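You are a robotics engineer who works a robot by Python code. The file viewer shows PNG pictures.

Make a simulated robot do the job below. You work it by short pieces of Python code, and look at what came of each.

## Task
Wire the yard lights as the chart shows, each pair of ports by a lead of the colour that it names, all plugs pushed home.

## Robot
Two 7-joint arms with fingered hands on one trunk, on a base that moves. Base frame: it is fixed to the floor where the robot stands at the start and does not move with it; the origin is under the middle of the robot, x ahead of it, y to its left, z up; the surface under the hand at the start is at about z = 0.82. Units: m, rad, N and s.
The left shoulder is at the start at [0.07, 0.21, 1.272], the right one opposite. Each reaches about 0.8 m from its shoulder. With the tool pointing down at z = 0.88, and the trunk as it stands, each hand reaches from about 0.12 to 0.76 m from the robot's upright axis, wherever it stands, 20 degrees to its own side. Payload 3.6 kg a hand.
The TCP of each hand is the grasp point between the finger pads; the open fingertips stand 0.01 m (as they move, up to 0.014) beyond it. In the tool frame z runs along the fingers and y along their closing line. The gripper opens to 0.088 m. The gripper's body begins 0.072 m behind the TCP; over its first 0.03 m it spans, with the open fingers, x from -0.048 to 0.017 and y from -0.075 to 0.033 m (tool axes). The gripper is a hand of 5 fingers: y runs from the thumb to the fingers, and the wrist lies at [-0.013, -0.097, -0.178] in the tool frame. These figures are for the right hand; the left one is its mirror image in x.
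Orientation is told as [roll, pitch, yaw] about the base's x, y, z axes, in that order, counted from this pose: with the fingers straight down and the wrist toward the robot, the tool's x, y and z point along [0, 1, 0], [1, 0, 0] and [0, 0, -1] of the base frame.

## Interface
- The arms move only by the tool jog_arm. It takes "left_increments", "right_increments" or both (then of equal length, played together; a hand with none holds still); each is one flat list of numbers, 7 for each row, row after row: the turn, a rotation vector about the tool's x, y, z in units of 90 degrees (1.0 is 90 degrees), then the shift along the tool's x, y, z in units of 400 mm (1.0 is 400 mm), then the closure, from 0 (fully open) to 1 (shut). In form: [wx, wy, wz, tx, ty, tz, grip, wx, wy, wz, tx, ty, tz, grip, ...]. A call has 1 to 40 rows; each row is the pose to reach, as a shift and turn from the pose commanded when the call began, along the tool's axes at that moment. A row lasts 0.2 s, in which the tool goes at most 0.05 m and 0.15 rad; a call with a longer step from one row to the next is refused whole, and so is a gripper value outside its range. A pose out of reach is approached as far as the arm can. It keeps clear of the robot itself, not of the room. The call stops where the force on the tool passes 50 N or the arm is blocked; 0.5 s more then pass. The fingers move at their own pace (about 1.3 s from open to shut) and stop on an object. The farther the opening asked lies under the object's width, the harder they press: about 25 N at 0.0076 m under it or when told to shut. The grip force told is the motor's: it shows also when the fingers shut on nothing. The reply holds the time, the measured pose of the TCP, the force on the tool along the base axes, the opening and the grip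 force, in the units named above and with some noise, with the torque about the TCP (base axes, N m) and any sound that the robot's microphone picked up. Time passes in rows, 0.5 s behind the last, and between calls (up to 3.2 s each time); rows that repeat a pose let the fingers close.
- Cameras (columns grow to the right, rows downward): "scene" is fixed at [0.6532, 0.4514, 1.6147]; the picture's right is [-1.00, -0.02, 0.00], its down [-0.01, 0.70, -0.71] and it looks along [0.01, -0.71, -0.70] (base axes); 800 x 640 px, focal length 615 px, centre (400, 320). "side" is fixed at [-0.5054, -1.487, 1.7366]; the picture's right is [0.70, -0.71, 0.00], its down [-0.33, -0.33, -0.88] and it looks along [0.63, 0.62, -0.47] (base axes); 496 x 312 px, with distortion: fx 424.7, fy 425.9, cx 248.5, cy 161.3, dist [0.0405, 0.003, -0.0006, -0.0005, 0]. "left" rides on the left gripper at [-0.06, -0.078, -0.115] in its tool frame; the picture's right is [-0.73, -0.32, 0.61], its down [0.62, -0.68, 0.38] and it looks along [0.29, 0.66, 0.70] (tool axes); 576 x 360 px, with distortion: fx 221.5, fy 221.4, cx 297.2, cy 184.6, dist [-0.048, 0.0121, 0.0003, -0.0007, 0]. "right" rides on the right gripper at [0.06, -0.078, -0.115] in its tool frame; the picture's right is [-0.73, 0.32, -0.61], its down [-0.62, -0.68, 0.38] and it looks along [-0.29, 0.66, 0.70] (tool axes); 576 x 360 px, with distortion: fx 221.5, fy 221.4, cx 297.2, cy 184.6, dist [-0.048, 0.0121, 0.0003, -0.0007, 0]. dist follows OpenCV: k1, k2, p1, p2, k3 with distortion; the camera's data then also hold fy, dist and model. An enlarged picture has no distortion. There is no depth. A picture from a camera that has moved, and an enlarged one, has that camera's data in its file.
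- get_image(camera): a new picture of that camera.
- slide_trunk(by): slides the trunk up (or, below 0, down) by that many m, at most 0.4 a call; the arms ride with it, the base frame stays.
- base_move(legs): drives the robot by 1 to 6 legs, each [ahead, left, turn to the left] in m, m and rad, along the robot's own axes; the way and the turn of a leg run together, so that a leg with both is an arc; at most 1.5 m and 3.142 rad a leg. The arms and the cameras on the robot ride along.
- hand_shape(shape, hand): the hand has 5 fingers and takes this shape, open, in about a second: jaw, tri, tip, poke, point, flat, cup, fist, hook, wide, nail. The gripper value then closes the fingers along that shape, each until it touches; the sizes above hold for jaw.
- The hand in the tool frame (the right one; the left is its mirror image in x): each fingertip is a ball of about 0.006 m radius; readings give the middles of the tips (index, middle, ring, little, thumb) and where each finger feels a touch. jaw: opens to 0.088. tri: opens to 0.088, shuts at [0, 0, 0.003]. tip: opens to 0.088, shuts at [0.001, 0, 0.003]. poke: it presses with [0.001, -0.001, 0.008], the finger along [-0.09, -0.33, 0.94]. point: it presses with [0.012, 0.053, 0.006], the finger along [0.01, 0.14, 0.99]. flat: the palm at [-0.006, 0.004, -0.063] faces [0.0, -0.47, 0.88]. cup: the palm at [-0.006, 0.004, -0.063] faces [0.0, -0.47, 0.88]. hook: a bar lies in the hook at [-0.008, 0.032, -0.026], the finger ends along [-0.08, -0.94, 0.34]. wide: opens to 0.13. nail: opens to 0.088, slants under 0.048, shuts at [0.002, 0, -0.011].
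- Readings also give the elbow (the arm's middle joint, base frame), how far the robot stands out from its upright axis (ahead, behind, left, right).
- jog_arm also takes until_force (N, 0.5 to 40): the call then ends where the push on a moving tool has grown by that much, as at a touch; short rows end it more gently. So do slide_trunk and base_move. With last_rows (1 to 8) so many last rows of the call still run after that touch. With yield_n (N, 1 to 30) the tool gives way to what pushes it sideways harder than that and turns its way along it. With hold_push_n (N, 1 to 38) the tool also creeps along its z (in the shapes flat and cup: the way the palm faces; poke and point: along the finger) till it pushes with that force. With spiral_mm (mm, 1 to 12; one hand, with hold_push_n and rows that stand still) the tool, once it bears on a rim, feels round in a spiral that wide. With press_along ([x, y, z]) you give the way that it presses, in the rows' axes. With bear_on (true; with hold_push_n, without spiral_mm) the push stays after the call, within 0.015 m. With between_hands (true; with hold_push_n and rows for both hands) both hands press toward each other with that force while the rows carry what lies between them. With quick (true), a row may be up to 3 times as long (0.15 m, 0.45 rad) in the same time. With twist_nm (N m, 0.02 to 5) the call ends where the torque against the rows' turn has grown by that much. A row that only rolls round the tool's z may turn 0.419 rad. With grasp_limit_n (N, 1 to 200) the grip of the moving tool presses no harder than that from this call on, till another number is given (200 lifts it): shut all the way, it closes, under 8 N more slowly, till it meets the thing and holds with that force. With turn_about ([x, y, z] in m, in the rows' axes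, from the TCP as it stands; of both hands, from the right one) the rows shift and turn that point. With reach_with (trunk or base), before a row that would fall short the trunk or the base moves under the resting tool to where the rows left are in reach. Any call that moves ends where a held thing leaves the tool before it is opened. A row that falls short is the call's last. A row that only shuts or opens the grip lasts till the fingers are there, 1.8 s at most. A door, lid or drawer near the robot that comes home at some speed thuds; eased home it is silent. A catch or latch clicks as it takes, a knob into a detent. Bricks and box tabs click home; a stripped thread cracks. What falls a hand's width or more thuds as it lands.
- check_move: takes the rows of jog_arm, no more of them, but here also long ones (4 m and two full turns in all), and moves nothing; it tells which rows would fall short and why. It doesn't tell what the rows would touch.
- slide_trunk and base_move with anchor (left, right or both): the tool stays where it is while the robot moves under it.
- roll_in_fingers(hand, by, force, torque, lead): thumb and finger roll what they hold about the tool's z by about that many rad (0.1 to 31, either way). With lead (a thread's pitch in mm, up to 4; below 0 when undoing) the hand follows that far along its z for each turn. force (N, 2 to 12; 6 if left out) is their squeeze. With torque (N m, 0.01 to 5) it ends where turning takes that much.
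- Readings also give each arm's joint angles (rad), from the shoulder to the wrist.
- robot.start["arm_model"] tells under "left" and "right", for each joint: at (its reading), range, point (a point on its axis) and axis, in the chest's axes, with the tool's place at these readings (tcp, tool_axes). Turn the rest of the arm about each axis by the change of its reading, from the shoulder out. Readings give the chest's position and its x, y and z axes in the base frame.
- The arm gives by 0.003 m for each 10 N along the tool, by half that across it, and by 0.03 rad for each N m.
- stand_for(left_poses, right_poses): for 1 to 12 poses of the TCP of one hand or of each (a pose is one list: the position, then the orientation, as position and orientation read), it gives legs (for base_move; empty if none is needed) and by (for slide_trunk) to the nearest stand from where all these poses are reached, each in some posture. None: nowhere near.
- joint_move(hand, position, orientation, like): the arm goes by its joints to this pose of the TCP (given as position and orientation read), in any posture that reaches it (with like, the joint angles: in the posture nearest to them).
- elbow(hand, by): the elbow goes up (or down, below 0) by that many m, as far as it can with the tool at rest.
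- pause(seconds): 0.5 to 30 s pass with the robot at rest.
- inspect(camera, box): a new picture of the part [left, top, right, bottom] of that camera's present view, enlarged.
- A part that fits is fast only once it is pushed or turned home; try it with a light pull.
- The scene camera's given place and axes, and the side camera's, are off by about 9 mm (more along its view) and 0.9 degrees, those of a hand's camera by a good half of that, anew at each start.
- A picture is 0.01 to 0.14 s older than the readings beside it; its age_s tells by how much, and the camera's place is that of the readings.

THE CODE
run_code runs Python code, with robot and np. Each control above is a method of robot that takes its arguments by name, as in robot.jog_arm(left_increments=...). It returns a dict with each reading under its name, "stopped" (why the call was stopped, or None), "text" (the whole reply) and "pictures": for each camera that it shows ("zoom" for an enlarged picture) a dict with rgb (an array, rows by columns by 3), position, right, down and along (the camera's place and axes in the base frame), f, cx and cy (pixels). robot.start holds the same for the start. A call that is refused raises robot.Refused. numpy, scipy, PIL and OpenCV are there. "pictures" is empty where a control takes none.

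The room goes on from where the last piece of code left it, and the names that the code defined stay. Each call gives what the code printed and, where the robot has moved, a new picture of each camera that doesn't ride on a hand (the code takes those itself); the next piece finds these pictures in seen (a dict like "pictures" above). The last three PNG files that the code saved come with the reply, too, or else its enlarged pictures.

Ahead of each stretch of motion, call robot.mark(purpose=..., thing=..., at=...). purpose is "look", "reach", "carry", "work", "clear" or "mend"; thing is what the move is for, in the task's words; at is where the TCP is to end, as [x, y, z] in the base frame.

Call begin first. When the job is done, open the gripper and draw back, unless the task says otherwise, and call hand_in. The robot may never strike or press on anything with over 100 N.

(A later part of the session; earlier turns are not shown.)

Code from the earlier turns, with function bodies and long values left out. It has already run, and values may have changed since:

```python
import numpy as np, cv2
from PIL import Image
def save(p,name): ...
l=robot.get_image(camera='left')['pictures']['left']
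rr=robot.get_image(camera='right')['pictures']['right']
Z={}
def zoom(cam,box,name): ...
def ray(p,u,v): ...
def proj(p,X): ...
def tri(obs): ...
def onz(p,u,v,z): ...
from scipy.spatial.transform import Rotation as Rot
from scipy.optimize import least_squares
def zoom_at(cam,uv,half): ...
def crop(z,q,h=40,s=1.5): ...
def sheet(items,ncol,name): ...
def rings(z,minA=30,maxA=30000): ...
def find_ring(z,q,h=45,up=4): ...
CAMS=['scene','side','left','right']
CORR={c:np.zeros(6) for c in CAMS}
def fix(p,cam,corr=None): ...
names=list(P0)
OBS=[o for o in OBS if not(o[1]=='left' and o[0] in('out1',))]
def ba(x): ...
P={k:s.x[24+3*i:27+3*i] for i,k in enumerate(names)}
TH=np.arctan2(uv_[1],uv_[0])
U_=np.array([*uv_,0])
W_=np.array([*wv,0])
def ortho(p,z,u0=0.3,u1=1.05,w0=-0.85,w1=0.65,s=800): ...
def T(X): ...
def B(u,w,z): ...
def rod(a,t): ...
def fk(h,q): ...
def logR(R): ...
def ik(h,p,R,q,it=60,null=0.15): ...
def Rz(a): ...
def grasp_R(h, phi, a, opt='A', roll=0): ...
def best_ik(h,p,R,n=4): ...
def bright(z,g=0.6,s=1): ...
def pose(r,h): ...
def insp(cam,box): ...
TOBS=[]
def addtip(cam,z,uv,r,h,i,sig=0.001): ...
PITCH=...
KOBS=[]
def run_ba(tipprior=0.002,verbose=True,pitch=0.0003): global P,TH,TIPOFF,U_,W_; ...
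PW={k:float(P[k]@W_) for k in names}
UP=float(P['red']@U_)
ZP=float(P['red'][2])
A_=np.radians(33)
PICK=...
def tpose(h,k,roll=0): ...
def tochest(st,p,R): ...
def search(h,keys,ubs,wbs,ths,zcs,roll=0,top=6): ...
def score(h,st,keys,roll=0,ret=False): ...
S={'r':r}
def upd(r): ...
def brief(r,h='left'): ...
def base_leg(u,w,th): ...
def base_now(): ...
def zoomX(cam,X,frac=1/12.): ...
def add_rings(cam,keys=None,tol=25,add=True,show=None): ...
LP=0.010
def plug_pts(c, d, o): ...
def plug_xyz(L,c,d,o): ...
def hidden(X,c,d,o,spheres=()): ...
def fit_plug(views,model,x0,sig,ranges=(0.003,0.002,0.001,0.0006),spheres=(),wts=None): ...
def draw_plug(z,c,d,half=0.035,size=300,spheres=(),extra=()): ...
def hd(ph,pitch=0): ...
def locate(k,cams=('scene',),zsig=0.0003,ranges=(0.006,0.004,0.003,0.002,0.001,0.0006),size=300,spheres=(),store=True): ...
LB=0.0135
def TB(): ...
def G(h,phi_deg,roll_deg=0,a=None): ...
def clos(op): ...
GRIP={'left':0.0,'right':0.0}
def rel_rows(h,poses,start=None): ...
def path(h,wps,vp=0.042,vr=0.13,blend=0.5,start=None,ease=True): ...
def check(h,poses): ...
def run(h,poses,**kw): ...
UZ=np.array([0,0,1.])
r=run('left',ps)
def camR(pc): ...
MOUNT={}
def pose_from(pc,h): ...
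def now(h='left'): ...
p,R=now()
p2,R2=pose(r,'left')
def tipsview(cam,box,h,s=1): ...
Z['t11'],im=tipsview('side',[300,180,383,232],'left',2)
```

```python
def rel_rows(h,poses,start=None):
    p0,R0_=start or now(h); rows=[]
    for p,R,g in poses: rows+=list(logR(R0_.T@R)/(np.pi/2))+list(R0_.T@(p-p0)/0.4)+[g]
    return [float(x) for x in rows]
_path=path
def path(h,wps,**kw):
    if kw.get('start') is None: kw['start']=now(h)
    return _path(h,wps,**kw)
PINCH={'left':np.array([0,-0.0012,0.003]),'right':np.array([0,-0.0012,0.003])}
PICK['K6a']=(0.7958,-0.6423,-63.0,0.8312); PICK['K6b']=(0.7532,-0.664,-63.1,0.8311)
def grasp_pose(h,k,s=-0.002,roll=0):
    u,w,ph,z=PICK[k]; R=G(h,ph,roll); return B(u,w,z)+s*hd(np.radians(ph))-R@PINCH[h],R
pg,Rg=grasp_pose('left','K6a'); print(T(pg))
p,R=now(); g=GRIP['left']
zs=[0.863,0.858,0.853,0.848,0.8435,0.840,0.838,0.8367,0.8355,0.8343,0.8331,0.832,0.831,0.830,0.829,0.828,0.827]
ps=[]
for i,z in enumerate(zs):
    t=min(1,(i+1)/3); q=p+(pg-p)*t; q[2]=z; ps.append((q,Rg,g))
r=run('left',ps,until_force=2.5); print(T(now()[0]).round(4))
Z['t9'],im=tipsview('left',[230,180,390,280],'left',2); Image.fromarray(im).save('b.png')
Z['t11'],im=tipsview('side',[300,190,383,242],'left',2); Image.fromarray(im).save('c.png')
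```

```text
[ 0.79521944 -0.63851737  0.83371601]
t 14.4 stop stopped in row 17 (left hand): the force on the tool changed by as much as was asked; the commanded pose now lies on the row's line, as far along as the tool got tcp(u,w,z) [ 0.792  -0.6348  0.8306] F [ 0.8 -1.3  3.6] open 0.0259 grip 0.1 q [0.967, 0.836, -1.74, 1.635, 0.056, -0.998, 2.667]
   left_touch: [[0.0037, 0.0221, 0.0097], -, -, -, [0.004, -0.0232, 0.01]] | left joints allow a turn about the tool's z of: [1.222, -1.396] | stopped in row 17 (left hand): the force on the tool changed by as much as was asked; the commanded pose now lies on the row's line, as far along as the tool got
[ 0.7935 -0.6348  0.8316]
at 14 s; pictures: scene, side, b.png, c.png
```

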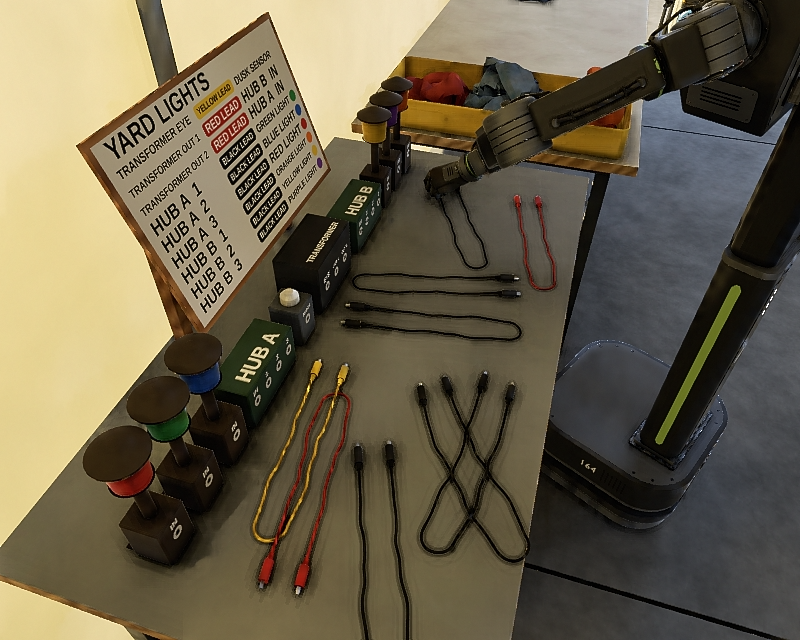

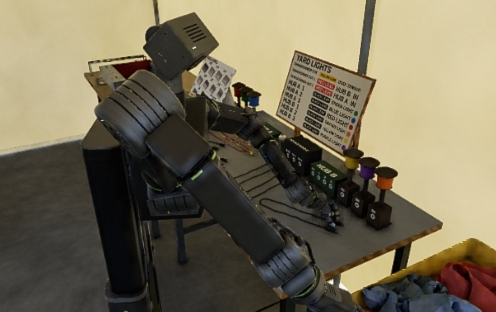

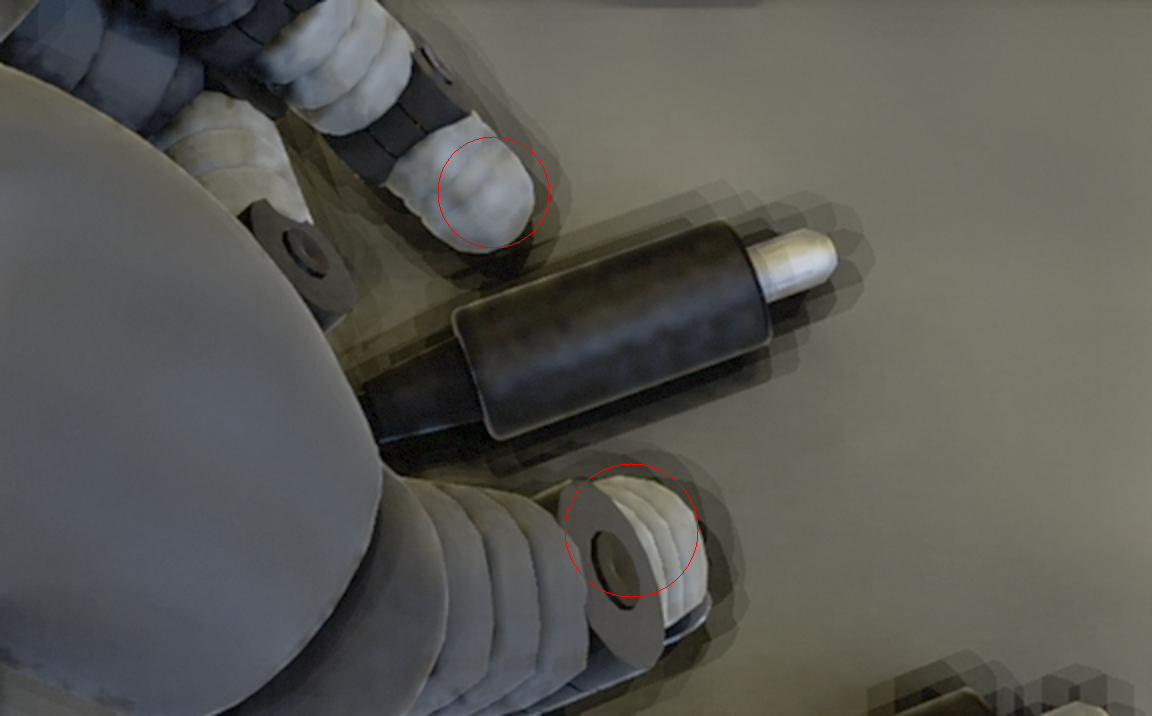

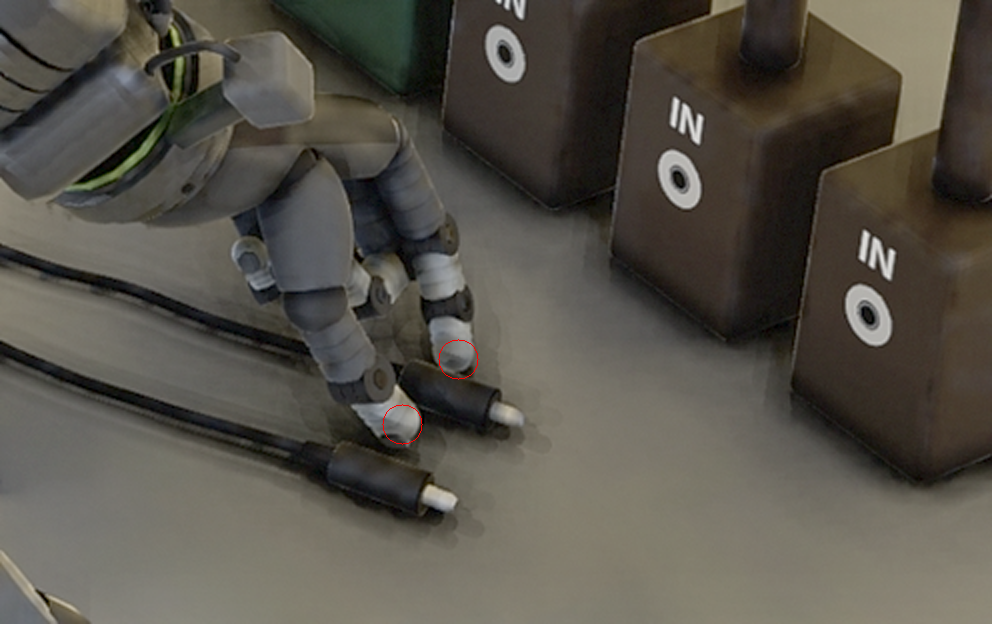

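```python
CMD={'left':now('left'),'right':now('right')}
def path(h,wps,**kw):
    if kw.get('start') is None: kw['start']=CMD[h]
    return _path(h,wps,**kw)
def check(h,poses):
    c=robot.check_move(**{h+'_increments':rel_rows(h,poses,CMD[h])}); return c['text'].split('\n')[0] if 'every row' in c['text'] else c['text']
def run(h,poses,rebase=False,**kw):
    r=upd(robot.jog_arm(**{h+'_increments':rel_rows(h,poses,CMD[h])},**kw)); GRIP[h]=poses[-1][2]; brief(r,h)
    pn,Rn=now(h)
    if r['stopped'] or rebase:
        CMD[h]=(pn,Rn)
    else:
        CMD[h]=(poses[-1][0].copy(),poses[-1][1].copy())
    print('   now',T(pn).round(4),'now-cmd mm',(T(pn-poses[-1][0])*1000).round(1),'deg',T(np.degrees(logR(Rn@poses[-1][1].T))).round(2))
    return r
robot.mark(purpose='reach',thing='first plug of a black lead',at=list(CMD['left'][0]))
p,R=CMD['left']
r=run('left',[(p+0.0005*UZ,R,clos(0.02)),(p+0.0005*UZ,R,1.0),(p+0.0005*UZ,R,1.0)]); print(r['left_fingertips'])
Z['t9'],im=tipsview('left',[230,180,390,280],'left',2); Image.fromarray(im).save('b.png')
Z['t11'],im=tipsview('side',[300,190,383,242],'left',2); Image.fromarray(im).save('c.png')
```

```text
t 15.9 stop None tcp(u,w,z) [ 0.7919 -0.6344  0.8307] F [0.6 0.6 2.4] open 0.0147 grip 24.6 q [0.967, 0.836, -1.742, 1.637, 0.056, -0.998, 2.667]
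   left_mean force: [-0.42, 0.13, 1.94] | left_touch: [[-0.0007, 0.0059, 0.0021], -, -, -, [0.0001, -0.0065, 0.0025]] | right_mean force: [0.21, -0.04, -0.01] | left joints allow a turn about the tool's z of: [1.222, -1.396]
   now [ 0.7935 -0.6344  0.8318] now-cmd mm [ 0.   0.4 -0.4] deg [ 0.02 -0.01  0.05]
[[-0.0019, 0.0081, 0.0024], [0.0066, -0.0039, -0.0478], [0.0216, -0.0056, -0.0528], [0.0313, -0.0066, -0.0585], [-0.0013, -0.0099, 0.0011]]
at 16 s; pictures: scene, side, b.png, c.png
```

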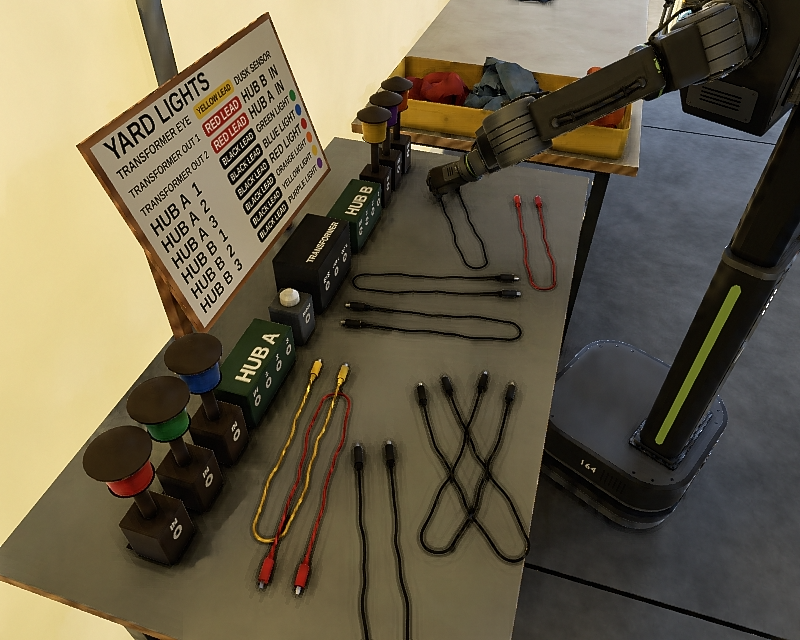

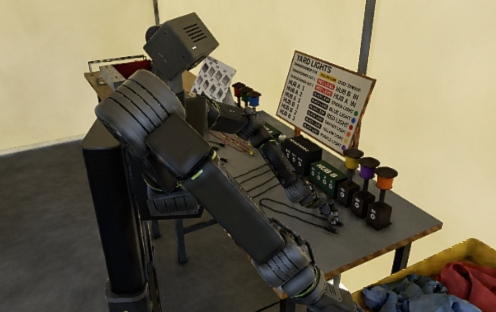

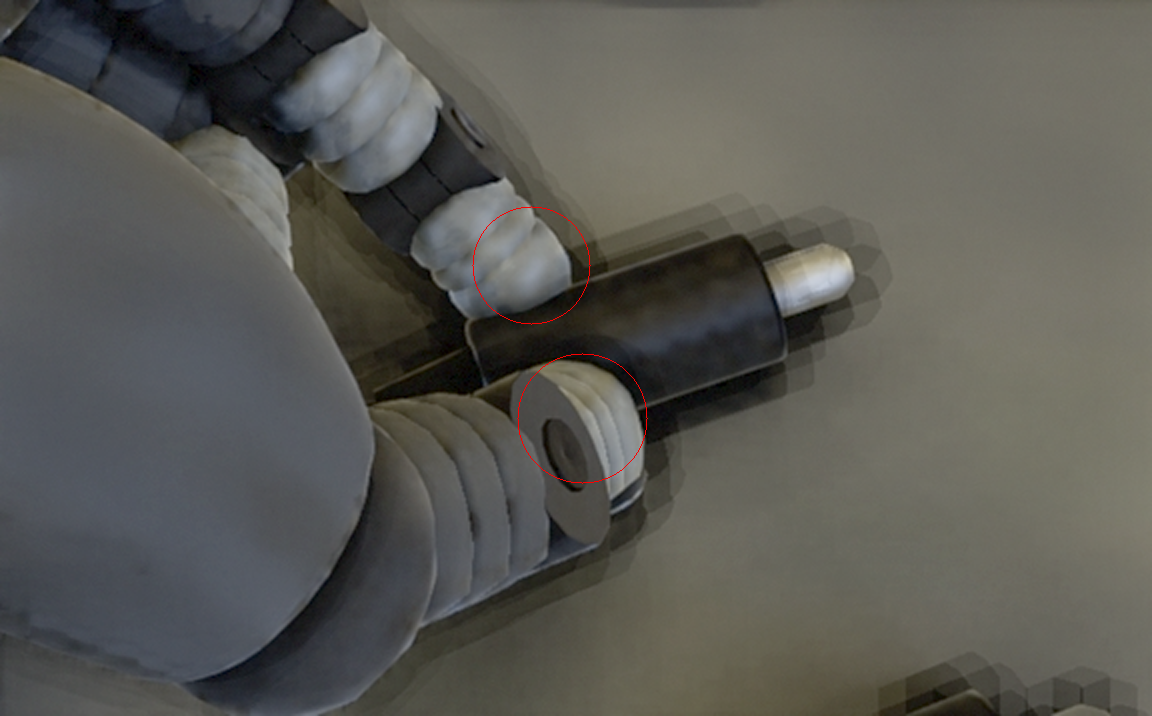

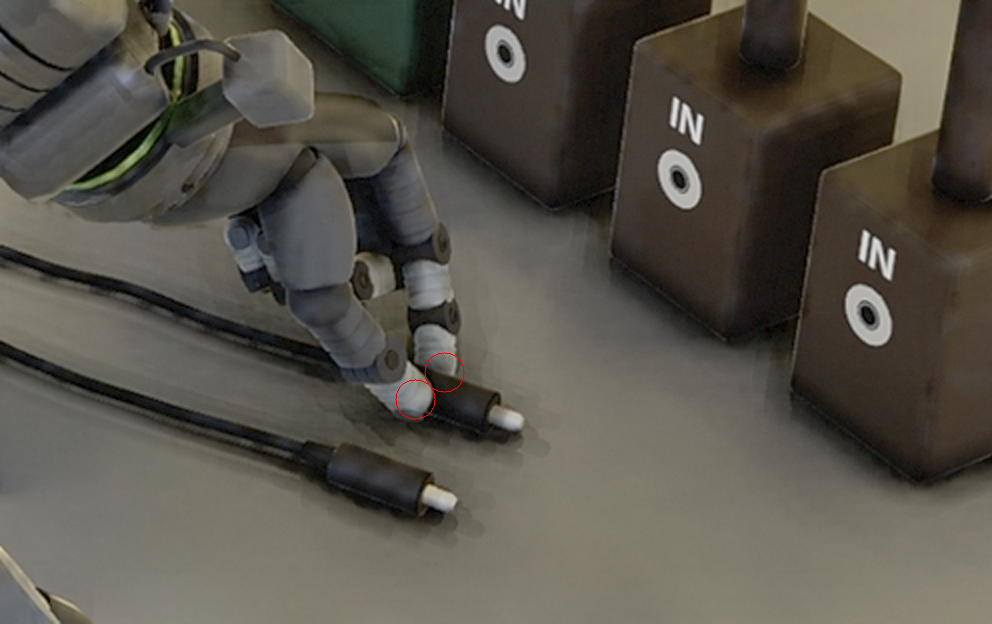

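```python
HELD={}
def d_tool(h,pitch,yaw):
    a=A_+pitch; s=-1 if h=='left' else 1
    return np.array([s*np.cos(a)*np.cos(yaw),np.sin(yaw),np.sin(a)*np.cos(yaw)])
def finger_spheres(h,p,R):
    # index and thumb, coarse
    sp=[(np.array([0,0.011,0.001]),0.0075),(np.array([0,0.017,-0.008]),0.008),(np.array([0,0.023,-0.017]),0.009),(np.array([0,-0.0125,0.001]),0.008),(np.array([0,-0.017,-0.006]),0.009),(np.array([0,-0.021,-0.014]),0.010),(np.array([0,-0.025,-0.024]),0.011)]
    return [(p+R@c,r_) for c,r_ in sp]
def held_model(h,p,R):
    def m(x):
        d=d_tool(h,x[3],x[4]); d0=d_tool(h,0,0); y=np.array([0,1.,0]); n=np.cross(d0,y); n*=np.sign(-n[2])
        c=np.array([0,0,0.003])+x[1]*y+x[2]*n+x[0]*d
        return p+R@c,R@d
    return m
def fit_held(h,cams,x0=None,sig=(0.006,0.0012,0.002,0.15,0.06),ranges=(0.004,0.003,0.002,0.001,0.0006),size=400,port=None,wts=None):
    p,R=now(h); m=held_model(h,p,R); x0=np.array(HELD.get(h,[0.004,0,0,0,0]) if x0 is None else x0,float); c,d=m(x0)
    views=[fix(zoomX(cm,c+0.012*d,frac=1/6. if cm in('left','right') else 1/12.),cm) for cm in cams]; sp=finger_spheres(h,p,R)
    x=fit_plug(views,m,x0,sig,ranges,sp,wts); c,d=m(x); HELD[h]=x
    print('held s,y,n mm',(x[:3]*1000).round(1),'pitch,yaw',np.degrees(x[3:]).round(1),'tip',T(c+(LB+LP)*d).round(4),'dir',T(d).round(3))
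    ex=[]
    if port:
        an=np.linspace(0,2*np.pi,24,endpoint=False); ex=[P[port]+0.009*(np.cos(an)[:,None]*W_+np.sin(an)[:,None]*UZ),P[port]]
    return [draw_plug(v,c+0.0*d,d,half=0.04,size=size,spheres=sp,extra=ex) for v in views]
def held_tool(h):
    return held_model(h,np.zeros(3),np.eye(3))(HELD[h])
def port_pose(h,port,gap,roll):
    c,d=held_tool(h); R=G(h,0,roll); v=np.cross(R@d,U_); s=np.linalg.norm(v)
    if s>1e-9: R=rod(v/s,np.arcsin(s))@R
    return P[port]-gap*U_-R@(c+(LB+LP)*d),R
tiles=fit_held('left',('left','side'),x0=[0.005,0,0,0,0]); sheet(tiles,2,'a.png')
def carry_path(h,port,roll,gap=0.008,lift=0.05,via=None):
    p,R=CMD[h]; pe,Re=port_pose(h,port,gap,roll)
    p1=p+lift*UZ; p2=pe-0.04*U_+0.008*UZ
    wps=[(p1,R)]+(via or [])+[(p2,Re),(pe-0.004*U_,Re)]
    ps=path(h,wps,vp=0.035); ps+=[(pe-0.001*U_,Re,ps[-1][2]),(pe,Re,ps[-1][2])]
    return ps
ps=carry_path('left','B3',-15,gap=0.012); print(len(ps),check('left',ps))
```

```text
held s,y,n mm [ 6.2 -4.2  2.3] pitch,yaw [-0.2  0.9] tip [ 0.8044 -0.664   0.8316] dir [ 0.466 -0.885  0.002]
14 every row is in reach
at 16 s; pictures: scene, side, a.png
```

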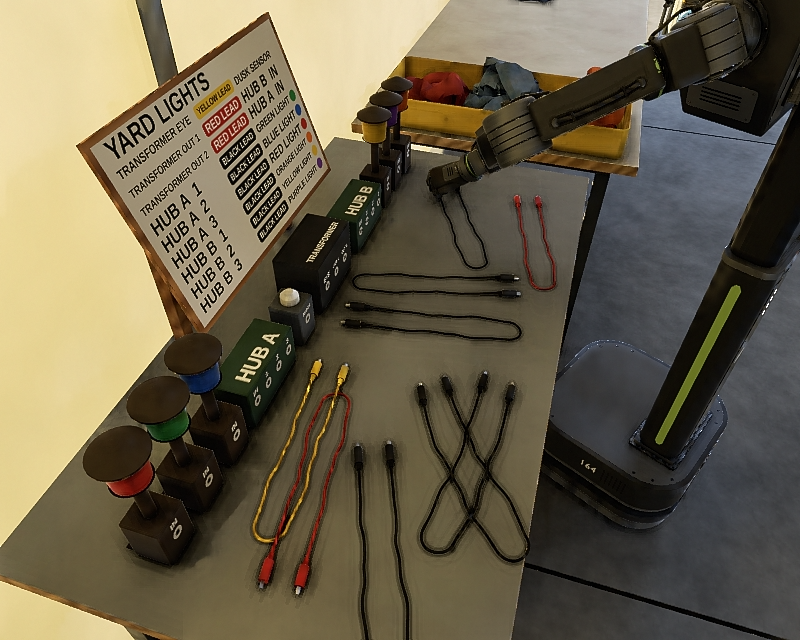

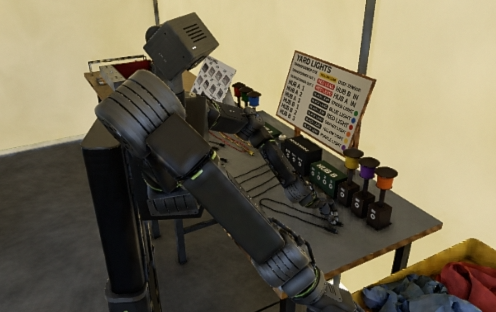

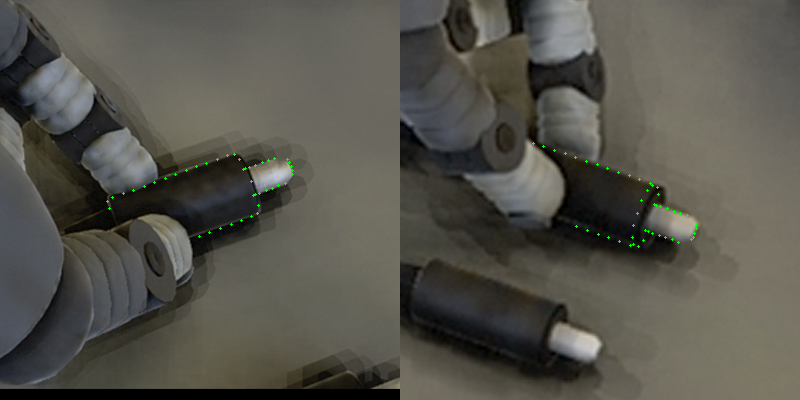

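```python
p_old,R_old=now(); c_w,d_w=held_model('left',p_old,R_old)(HELD['left'])
zl=zoomX('left',c_w+0.012*d_w,frac=1/6.); zs=zoomX('side',c_w); 
uv_l=[proj(fix(zl,'left'),c_w+s*d_w) for s in (0,0.0235)]; uv_s=[proj(fix(zs,'side'),c_w+s*d_w) for s in (0,0.0235)]
for h,nom in (('left',np.array([-0.06,-0.078,-0.115])),('right',np.array([0.06,-0.078,-0.115]))):
    dlt=MOUNT[h][0]-nom; MOUNT[h]=(nom,MOUNT[h][1]); CMD[h]=(CMD[h][0]+CMD[h][1]@dlt,CMD[h][1]); PINCH[h]=np.array([0,-0.0003,0.003])
    TOBS=[(c,z,uv,p+R@dlt if hh==h else p,R,t,sig,hh) for c,z,uv,p,R,t,sig,hh in TOBS]
p,R=now(); 
HOBS=[]  # held plug: cam, picture, uv, pose, point in tool frame, axis in tool frame
dt=R.T@d_w; c_true=c_w.copy(); yv=R[:,1]; c_true+=yv*(-0.0003-(c_true-p)@yv); c_true[2]=0.8279
print('shift',(T(c_true-c_w)*1000).round(1))
for s,a,b in zip((0,0.0235),uv_l,uv_s):
    t=R.T@(c_true+s*d_w-p); HOBS.append(('left',zl,a,p,R,t,dt)); HOBS.append(('side',zs,b,p,R,t,dt))
def run_ba(tipprior=0.004,verbose=True,pitch=0.0003):
    global P,U_,W_,TH,TIPOFF,PW,UP,ZP
    groups=sorted({(o[1],tuple(np.round(o[2]['position'],2))) for o in OBS if o[1] in('left','right')})
    gi={g:i for i,g in enumerate(groups)}; n=len(names); NG=len(groups)
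    og=[gi.get((o[1],tuple(np.round(o[2]['position'],2))),-1) for o in OBS]
    RC=[camR(o[2]) for o in OBS]
    PO=np.array([o[2]['position'] for o in OBS]); RC=np.array(RC); FF=np.array([o[2]['f'] for o in OBS]); CC=np.array([[o[2]['cx'],o[2]['cy']] for o in OBS]); UV=np.array([o[3] for o in OBS])
    ci=np.array([CAMS.index(o[1]) for o in OBS]); ki=np.array([names.index(o[0]) for o in OBS]); og=np.array(og)
    def unpack(x):
        C={c:x[6*i:6*i+6] for i,c in enumerate(CAMS)}
        th,u0,z0=x[24:27]; ws=x[27:27+n]; off=x[27+n:30+n]; hs=x[30+n]; Gp=x[31+n:].reshape(-1,6)
        Uv=np.array([np.cos(th),np.sin(th),0]);Wv=np.array([-np.sin(th),np.cos(th),0])
        return C,{k:u0*Uv+ws[i]*Wv+[0,0,z0] for i,k in enumerate(names)},off,Gp,Uv,Wv,hs
    def f(x):
        C,Pn,off,Gp,_,_,hs=unpack(x)
        cc=x[:24].reshape(4,6)[ci]+np.vstack([Gp,np.zeros(6)])[og]
        X=np.array([Pn[k] for k in names])[ki]
        Y=np.einsum('nji,nj->ni',RC,X-PO)-cc[:,3:]; Y=Rot.from_rotvec(cc[:,:3]).inv().apply(Y)
        res=list(((Y[:,:2]/Y[:,2:]*FF[:,None]+CC-UV)/np.maximum(0.7,0.00012*FF/Y[:,2])[:,None]).ravel())
        for cam,z,uv,p,R,t,sig,h in TOBS:
            X=p+R@(t+off*[1 if h=='left' else -1,1,1]); q=fix(z,cam,C[cam]); d=(X-q['position'])@q['along']
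            res+=list((proj(q,X)-uv)*d/z['f']/sig)
        for cam,z,uv,p,R,t,dt in HOBS:
            X=p+R@(t+hs*dt); q=fix(z,cam,C[cam]); d=(X-q['position'])@q['along']
            res+=list((proj(q,X)-uv)*d/z['f']/0.0005)
        res.append(hs/0.002)
        for c in CAMS:
            s=1 if c in('scene','side') else 0.6
            res+=list(C[c][:3]/(np.radians(0.9)*s/1.3)); res+=list(C[c][3:]/(np.array([.006,.006,.009])*s))
        res+=list(off/tipprior); res+=list((Gp/np.array([.0015]*3+[.0004]*3)).ravel())
        for a,b,d in PITCH: res.append((np.linalg.norm(Pn[a]-Pn[b])-d)/pitch)
        for k,X,sig in KOBS: res+=list((Pn[k]-X)/sig)
        return np.array(res)
    x0=np.concatenate([np.concatenate([CORR[c] for c in CAMS]),[TH,P['red']@U_,P['red'][2]],[P[k]@W_ for k in names],np.zeros(4+6*NG)])
    s=least_squares(f,x0,loss='soft_l1',x_scale=0.001,max_nfev=25)
    C,P,TIPOFF,Gp,U_,W_,hs=unpack(s.x); TH=s.x[24]
    for c in CAMS: CORR[c]=C[c].copy()
    PW={k:float(P[k]@W_) for k in names}; UP=float(P['red']@U_); ZP=float(P['red'][2])
    if verbose:
        for c in CAMS: print(c,np.degrees(CORR[c][:3]).round(2),(CORR[c][3:]*1000).round(1))
        res=f(s.x); m=2*len(OBS); print('cost',round(s.cost,1),'ring rms',np.sqrt(np.mean(res[:m]**2)).round(2),'tip res',res[m:m+2*len(TOBS)+2*len(HOBS)].round(1))
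        print('yaw',np.degrees(TH).round(3),'u',s.x[25].round(4),'z',s.x[26].round(4),'tipoff',(TIPOFF*1000).round(1),'hs',round(hs*1000,1),'w red/orange',s.x[27].round(4),s.x[26+n].round(4))
        print('groups',np.round(np.c_[np.degrees(Gp[:,:3]),Gp[:,3:]*1000],2).tolist()[-8:])
add_rings('left')
run_ba()
tiles=fit_held('left',('left','side'),x0=[0.006,0,-0.001,0,0]); tiles+=locate('K6b',('scene','left','side'),zsig=0.004,size=400); sheet(tiles,3,'a.png')
```

```text
shift [ 1.8  0.9 -3.6]
left {'BIN': [-0.4, 0.0], 'B1': [-0.4, 0.1], 'B2': [-0.4, 0.2], 'B3': [-0.4, 0.2], 'yellow': [-0.3, 0.2], 'purple': [-0.3, 0.3], 'orange': [-0.2, 0.4]}
scene [ 0.51  0.12 -0.43] [-0.8 -7.9 -3.9]
side [-0.22 -0.28  0.29] [ 3.9 -2.2 10.4]
left [-0.28 -0.49 -0.41] [-1.4 -2.7  3.7]
right [0.13 0.32 0.01] [ 3.7 -2.   5.6]
cost 13.9 ring rms 0.24 tip res [ 0.4 -0.1  0.5  0.3 -0.3 -0.  -0.1 -0.8 -0.4 -0.3  0.6  0.3  0.3 -0.
 -0.  -0.5  1.2  0.5  0.2 -0.5 -0.  -0.2 -0.2  0.1  0.3  0.1 -0.4  0.2
  0.2  0.1]
yaw -16.106 u 0.8902 z 0.8666 tipoff [-0.5 -0.5 -0.1] hs 1.0 w red/orange 0.329 -0.7118
groups [[0.0, -0.08, 0.05, -0.14, -0.04, -0.03], [-0.0, -0.0, -0.08, 0.05, -0.09, -0.35], [0.03, 0.03, -0.0, 0.08, -0.08, -0.04], [-0.03, 0.02, 0.05, -0.14, 0.24, 0.12], [0.0, 0.01, -0.04, 0.15, -0.14, 0.2], [0.0, 0.01, -0.0, 0.03, 0.02, -0.0]]
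held s,y,n mm [ 8.3 -0.4 -1.6] pitch,yaw [-0.8  0.8] tip [ 0.8065 -0.6644  0.828 ] dir [ 0.464 -0.886  0.012]
K6b ('scene', 'left', 'side') [ 0.7543 -0.664   0.8278] -63.2
at 16 s; pictures: a.png
```

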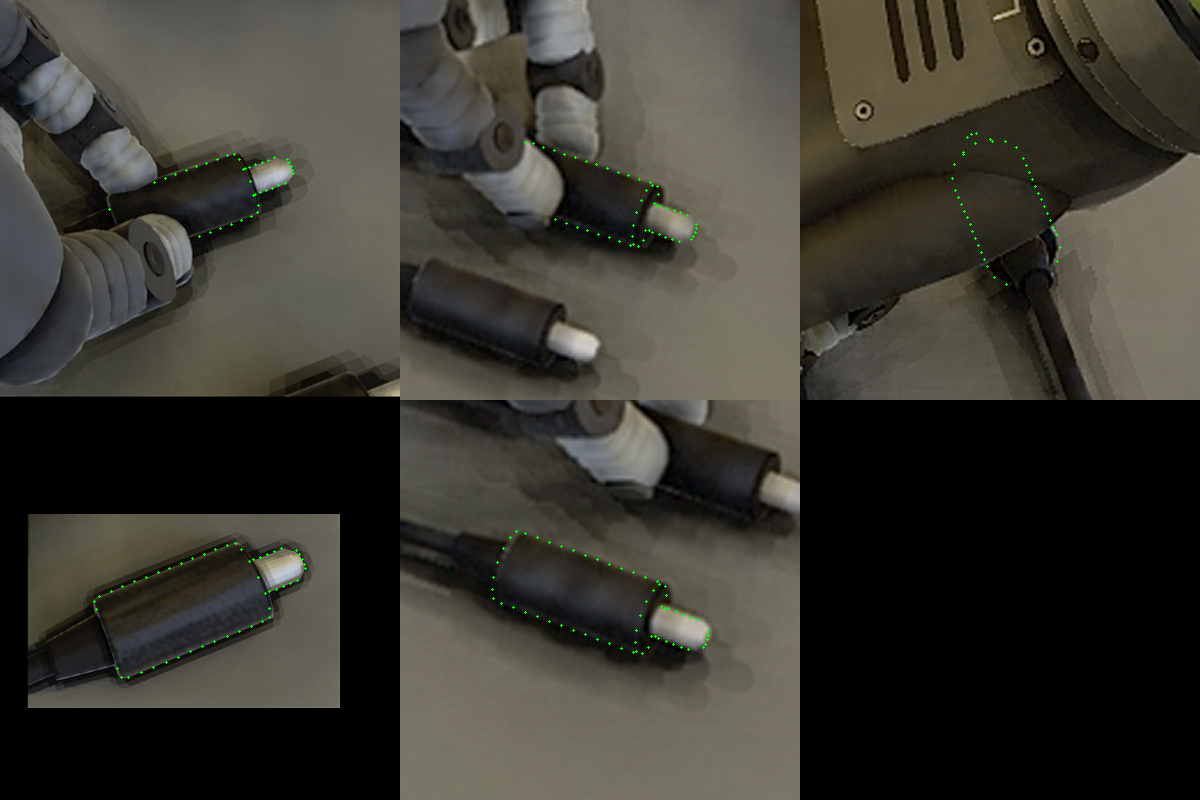

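```python
ZT=0.8213
ps=carry_path('left','B3',-15,gap=0.010); print(len(ps),check('left',ps))
robot.mark(purpose='carry',thing='black lead plug to HUB B 3',at=list(ps[-1][0]))
r=run('left',ps)
add_rings('left',['B1','B2','B3','yellow','purple','BIN'])
tiles=fit_held('left',('left','scene','side'),port='B3'); sheet(tiles,3,'a.png'); print(T(P['B3']))
```

```text
14 every row is in reach
t 18.4 stop stopped in row 3 (left hand): the held thing left the tool; the commanded pose is now the measured one tcp(u,w,z) [ 0.7934 -0.6328  0.8515] F [-0.2  1.2  0.2] open 0.001 grip 0.2 q [0.094, 0.351, -0.269, 1.703, -0.147, -1.018, 1.546]
   left joints allow a turn about the tool's z of: [6.109, -0.698] | stopped in row 3 (left hand): the held thing left the tool; the commanded pose is now the measured one
   now [ 0.7931 -0.6339  0.851 ] now-cmd mm [ -53.7 -151.6  -19.5] deg [ 12.96  -8.67 -60.95]
left {'B1': [1.9, -0.2], 'B2': [1.6, -0.1], 'B3': [1.5, 0.1], 'yellow': [1.1, 0.2], 'purple': [0.7, 0.4], 'BIN': [2.2, -0.2]}
held s,y,n mm [ 8.7 -0.5 -4.9] pitch,yaw [ 1.3 -1.6] tip [ 0.8076 -0.6644  0.8428] dir [ 0.441 -0.897 -0.022]
[ 0.89020429 -0.48373973  0.86660083]
at 18 s; pictures: scene, side, a.png
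```

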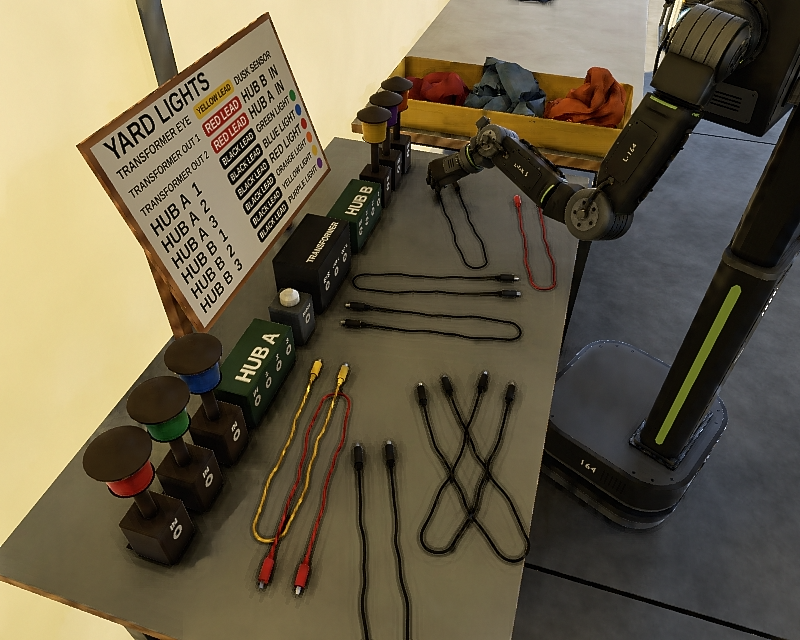

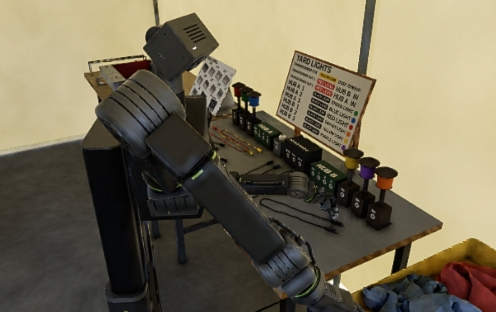

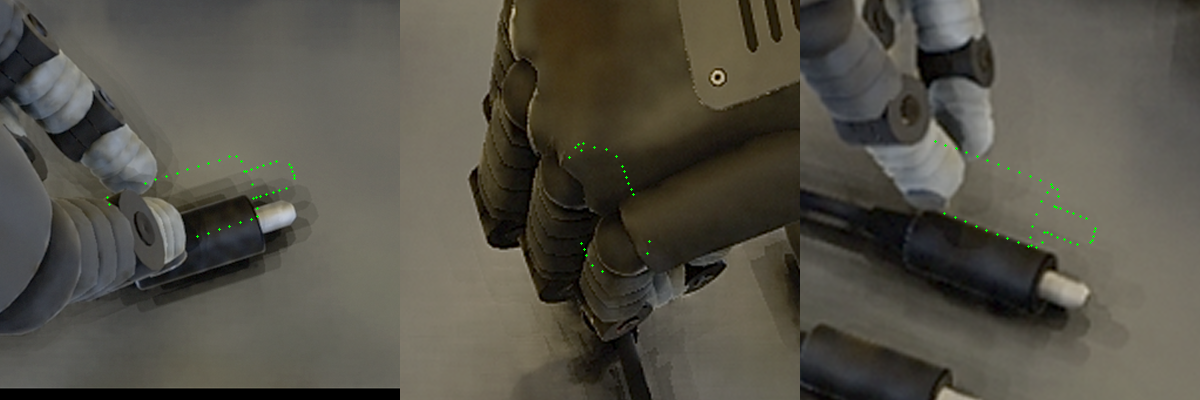

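```python
OBS=OBS[:-6]
robot.mark(purpose='mend',thing='black lead plug that slipped',at=list(B(0.795,-0.64,0.83)))
r=upd(robot.hand_shape(shape='nail',hand='left')); GRIP['left']=0.0; brief(r); print(r['left_fingertips'])
tiles=locate('K6a',('left','side'),zsig=0.002,size=400)
sheet(tiles,2,'a.png')
pg,Rg=grasp_pose('left','K6a',s=-0.002); pg[2]=0.851
ps=path('left',[(pg,Rg,clos(0.024))]); ps.append(ps[-1])
r=run('left',ps); print(r['left_fingertips'])
Z['t9'],im=tipsview('left',[200,160,360,260],'left',2); Image.fromarray(im).save('b.png')
Z['t11'],im=tipsview('side',[300,185,383,237],'left',2); Image.fromarray(im).save('c.png')
```

```text
t 19.3 stop None tcp(u,w,z) [ 0.7931 -0.6328  0.8513] F [-0.   0.5  0.5] open 0.0826 grip 0.1 q [0.093, 0.351, -0.269, 1.703, -0.147, -1.014, 1.546]
[[0.0008, 0.0468, 0.0033], [0.0064, -0.0028, -0.0395], [0.021, -0.0057, -0.0467], [0.0306, -0.0079, -0.0522], [0.0005, -0.0481, 0.0027]]
K6a ('left', 'side') [ 0.7974 -0.6444  0.8276] -64.8
t 21.6 stop None tcp(u,w,z) [ 0.796  -0.64    0.8498] F [ 0.2 -0.5 -0.1] open 0.0231 grip 0.1 q [0.112, 0.363, -0.283, 1.684, -0.112, -0.995, 1.511]
   left joints allow a turn about the tool's z of: [6.109, -0.698]
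   now [ 0.7956 -0.6402  0.8512] now-cmd mm [-0.6  0.8  0.2] deg [0.02 0.2  0.19]
[[-0.0013, 0.0153, -0.0118], [0.0081, -0.0032, -0.0399], [0.0215, -0.006, -0.0483], [0.0303, -0.0069, -0.0531], [-0.0008, -0.0164, -0.0119]]
at 22 s; pictures: scene, side, a.png, b.png, c.png
```

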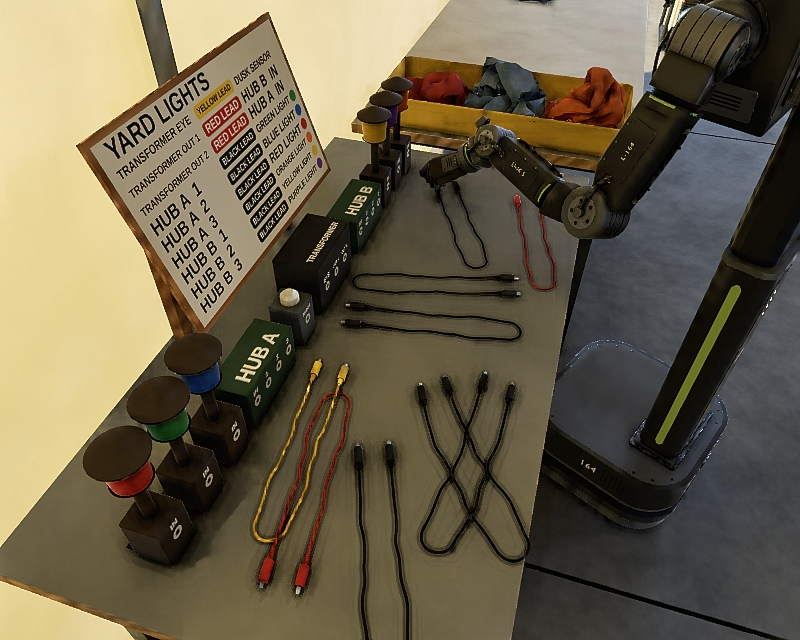

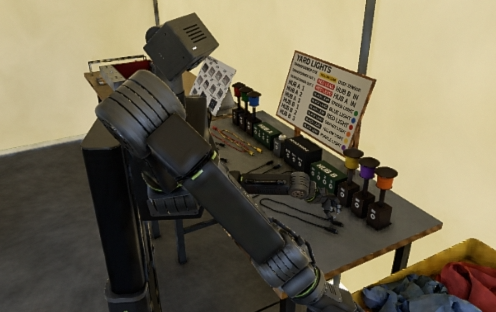

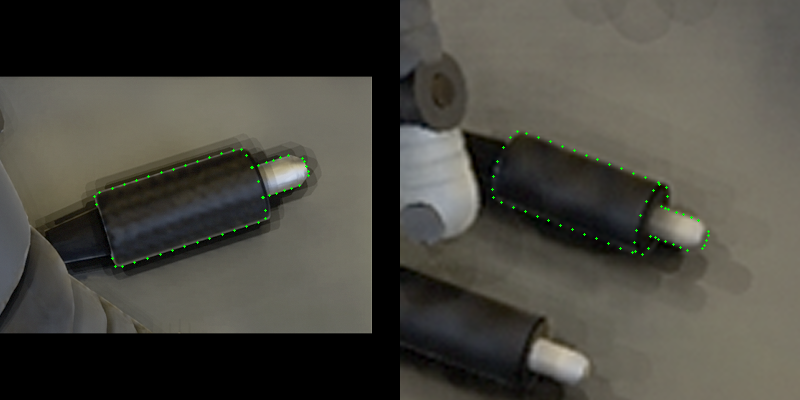

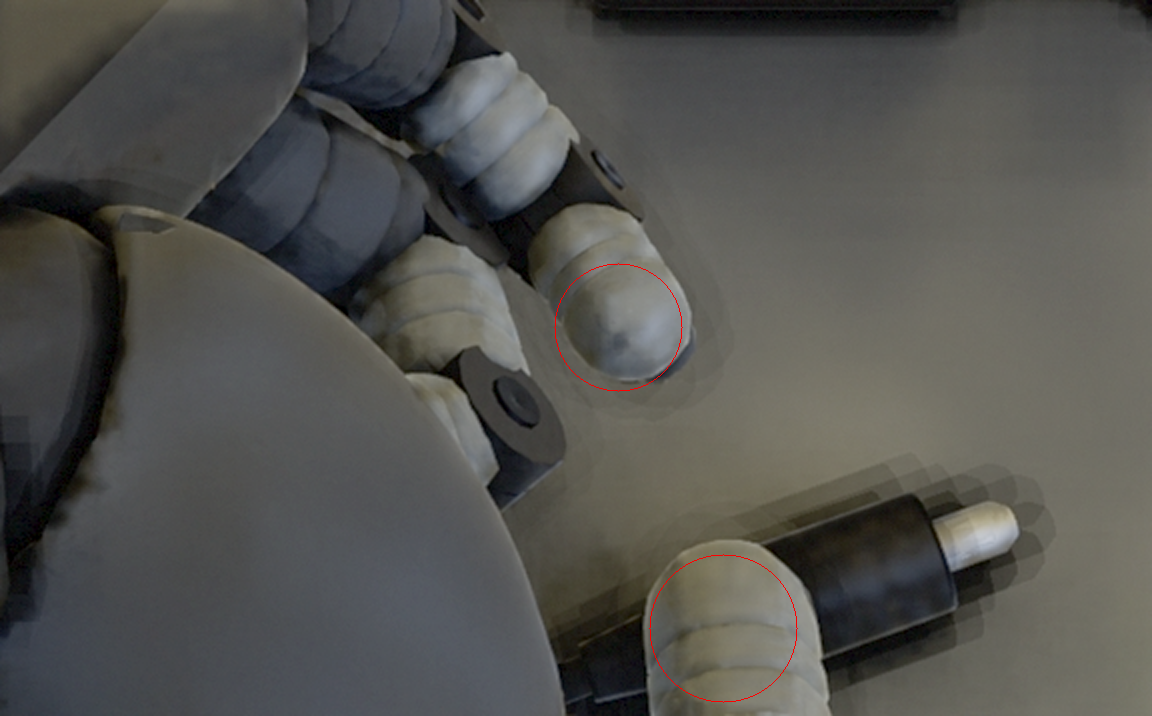

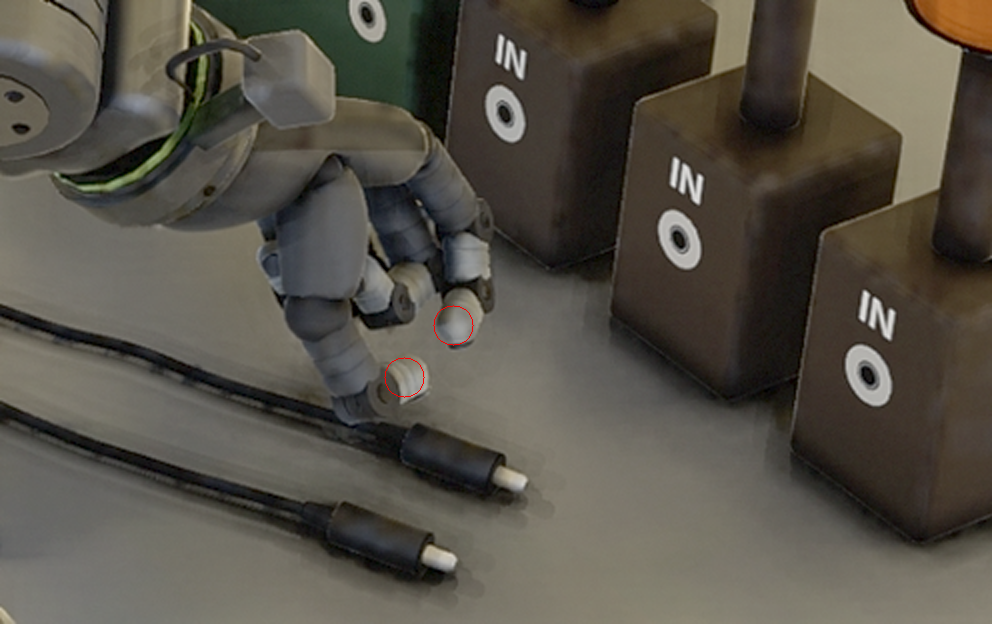

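```python
PINCH={'left':np.array([-0.001,-0.0005,-0.012]),'right':np.array([0.001,-0.0005,-0.012])}
tiles=locate('K6b',('left','side'),zsig=0.0005,size=400)
pg,Rg=grasp_pose('left','K6b',s=-0.003); pg[2]+=0.8288-PICK['K6b'][3]; print(T(pg))
robot.mark(purpose='reach',thing='plug of a black lead',at=list(pg))
g=clos(0.024)
ps=path('left',[(pg+0.028*UZ,Rg,g),(pg+0.012*UZ,Rg,g)],vp=0.02)
r=run('left',ps)
ps=[(pg+dz*UZ,Rg,g) for dz in (0.008,0.005,0.003,0.0018,0.0006,-0.0006,-0.0018,-0.003,-0.004)]
r=run('left',ps,until_force=2.5); print(r['left_fingertips'])
Z['t9'],im=tipsview('left',[200,160,360,260],'left',2); Image.fromarray(im).save('b.png')
Z['t11'],im=tipsview('side',[290,195,373,247],'left',2); Image.fromarray(im).save('c.png')
```

```text
K6b ('left', 'side') [ 0.7552 -0.6641  0.8273] -63.1
[ 0.75688598 -0.66623722  0.81819131]
t 23.1 stop None tcp(u,w,z) [ 0.7562 -0.6665  0.8311] F [-0.4  0.8  0.1] open 0.0252 grip 0.0 q [0.049, 0.278, -0.335, 1.709, -0.272, -1.009, 1.609]
   left joints allow a turn about the tool's z of: [6.109, -0.698]
   now [ 0.7567 -0.6669  0.8303] now-cmd mm [-0.2 -0.7  0.1] deg [-0.09  0.1  -0.04]
t 25.6 stop stopped in row 9 (left hand): the force on the tool changed by as much as was asked; the commanded pose now lies on the row's line, as far along as the tool got tcp(u,w,z) [ 0.7586 -0.6661  0.8178] F [ 0.1 -0.2  1.3] open 0.0252 grip 0.1 q [0.047, 0.269, -0.332, 1.665, -0.286, -0.967, 1.62]
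   left_touch: [-, [0.0093, -0.0006, -0.0214], -, -, -] | left joints allow a turn about the tool's z of: [6.109, -0.698] | stopped in row 9 (left hand): the force on the tool changed by as much as was asked; the commanded pose now lies on the row's line, as far along as the tool got
   now [ 0.7571 -0.6651  0.8185] now-cmd mm [0.2 1.1 4.3] deg [-0.06  0.14 -0.02]
[[-0.0029, 0.0183, -0.0107], [0.0072, -0.003, -0.0396], [0.0213, -0.0056, -0.0466], [0.0315, -0.0067, -0.053], [-0.0005, -0.019, -0.0125]]
at 26 s; pictures: scene, side, b.png, c.png
```

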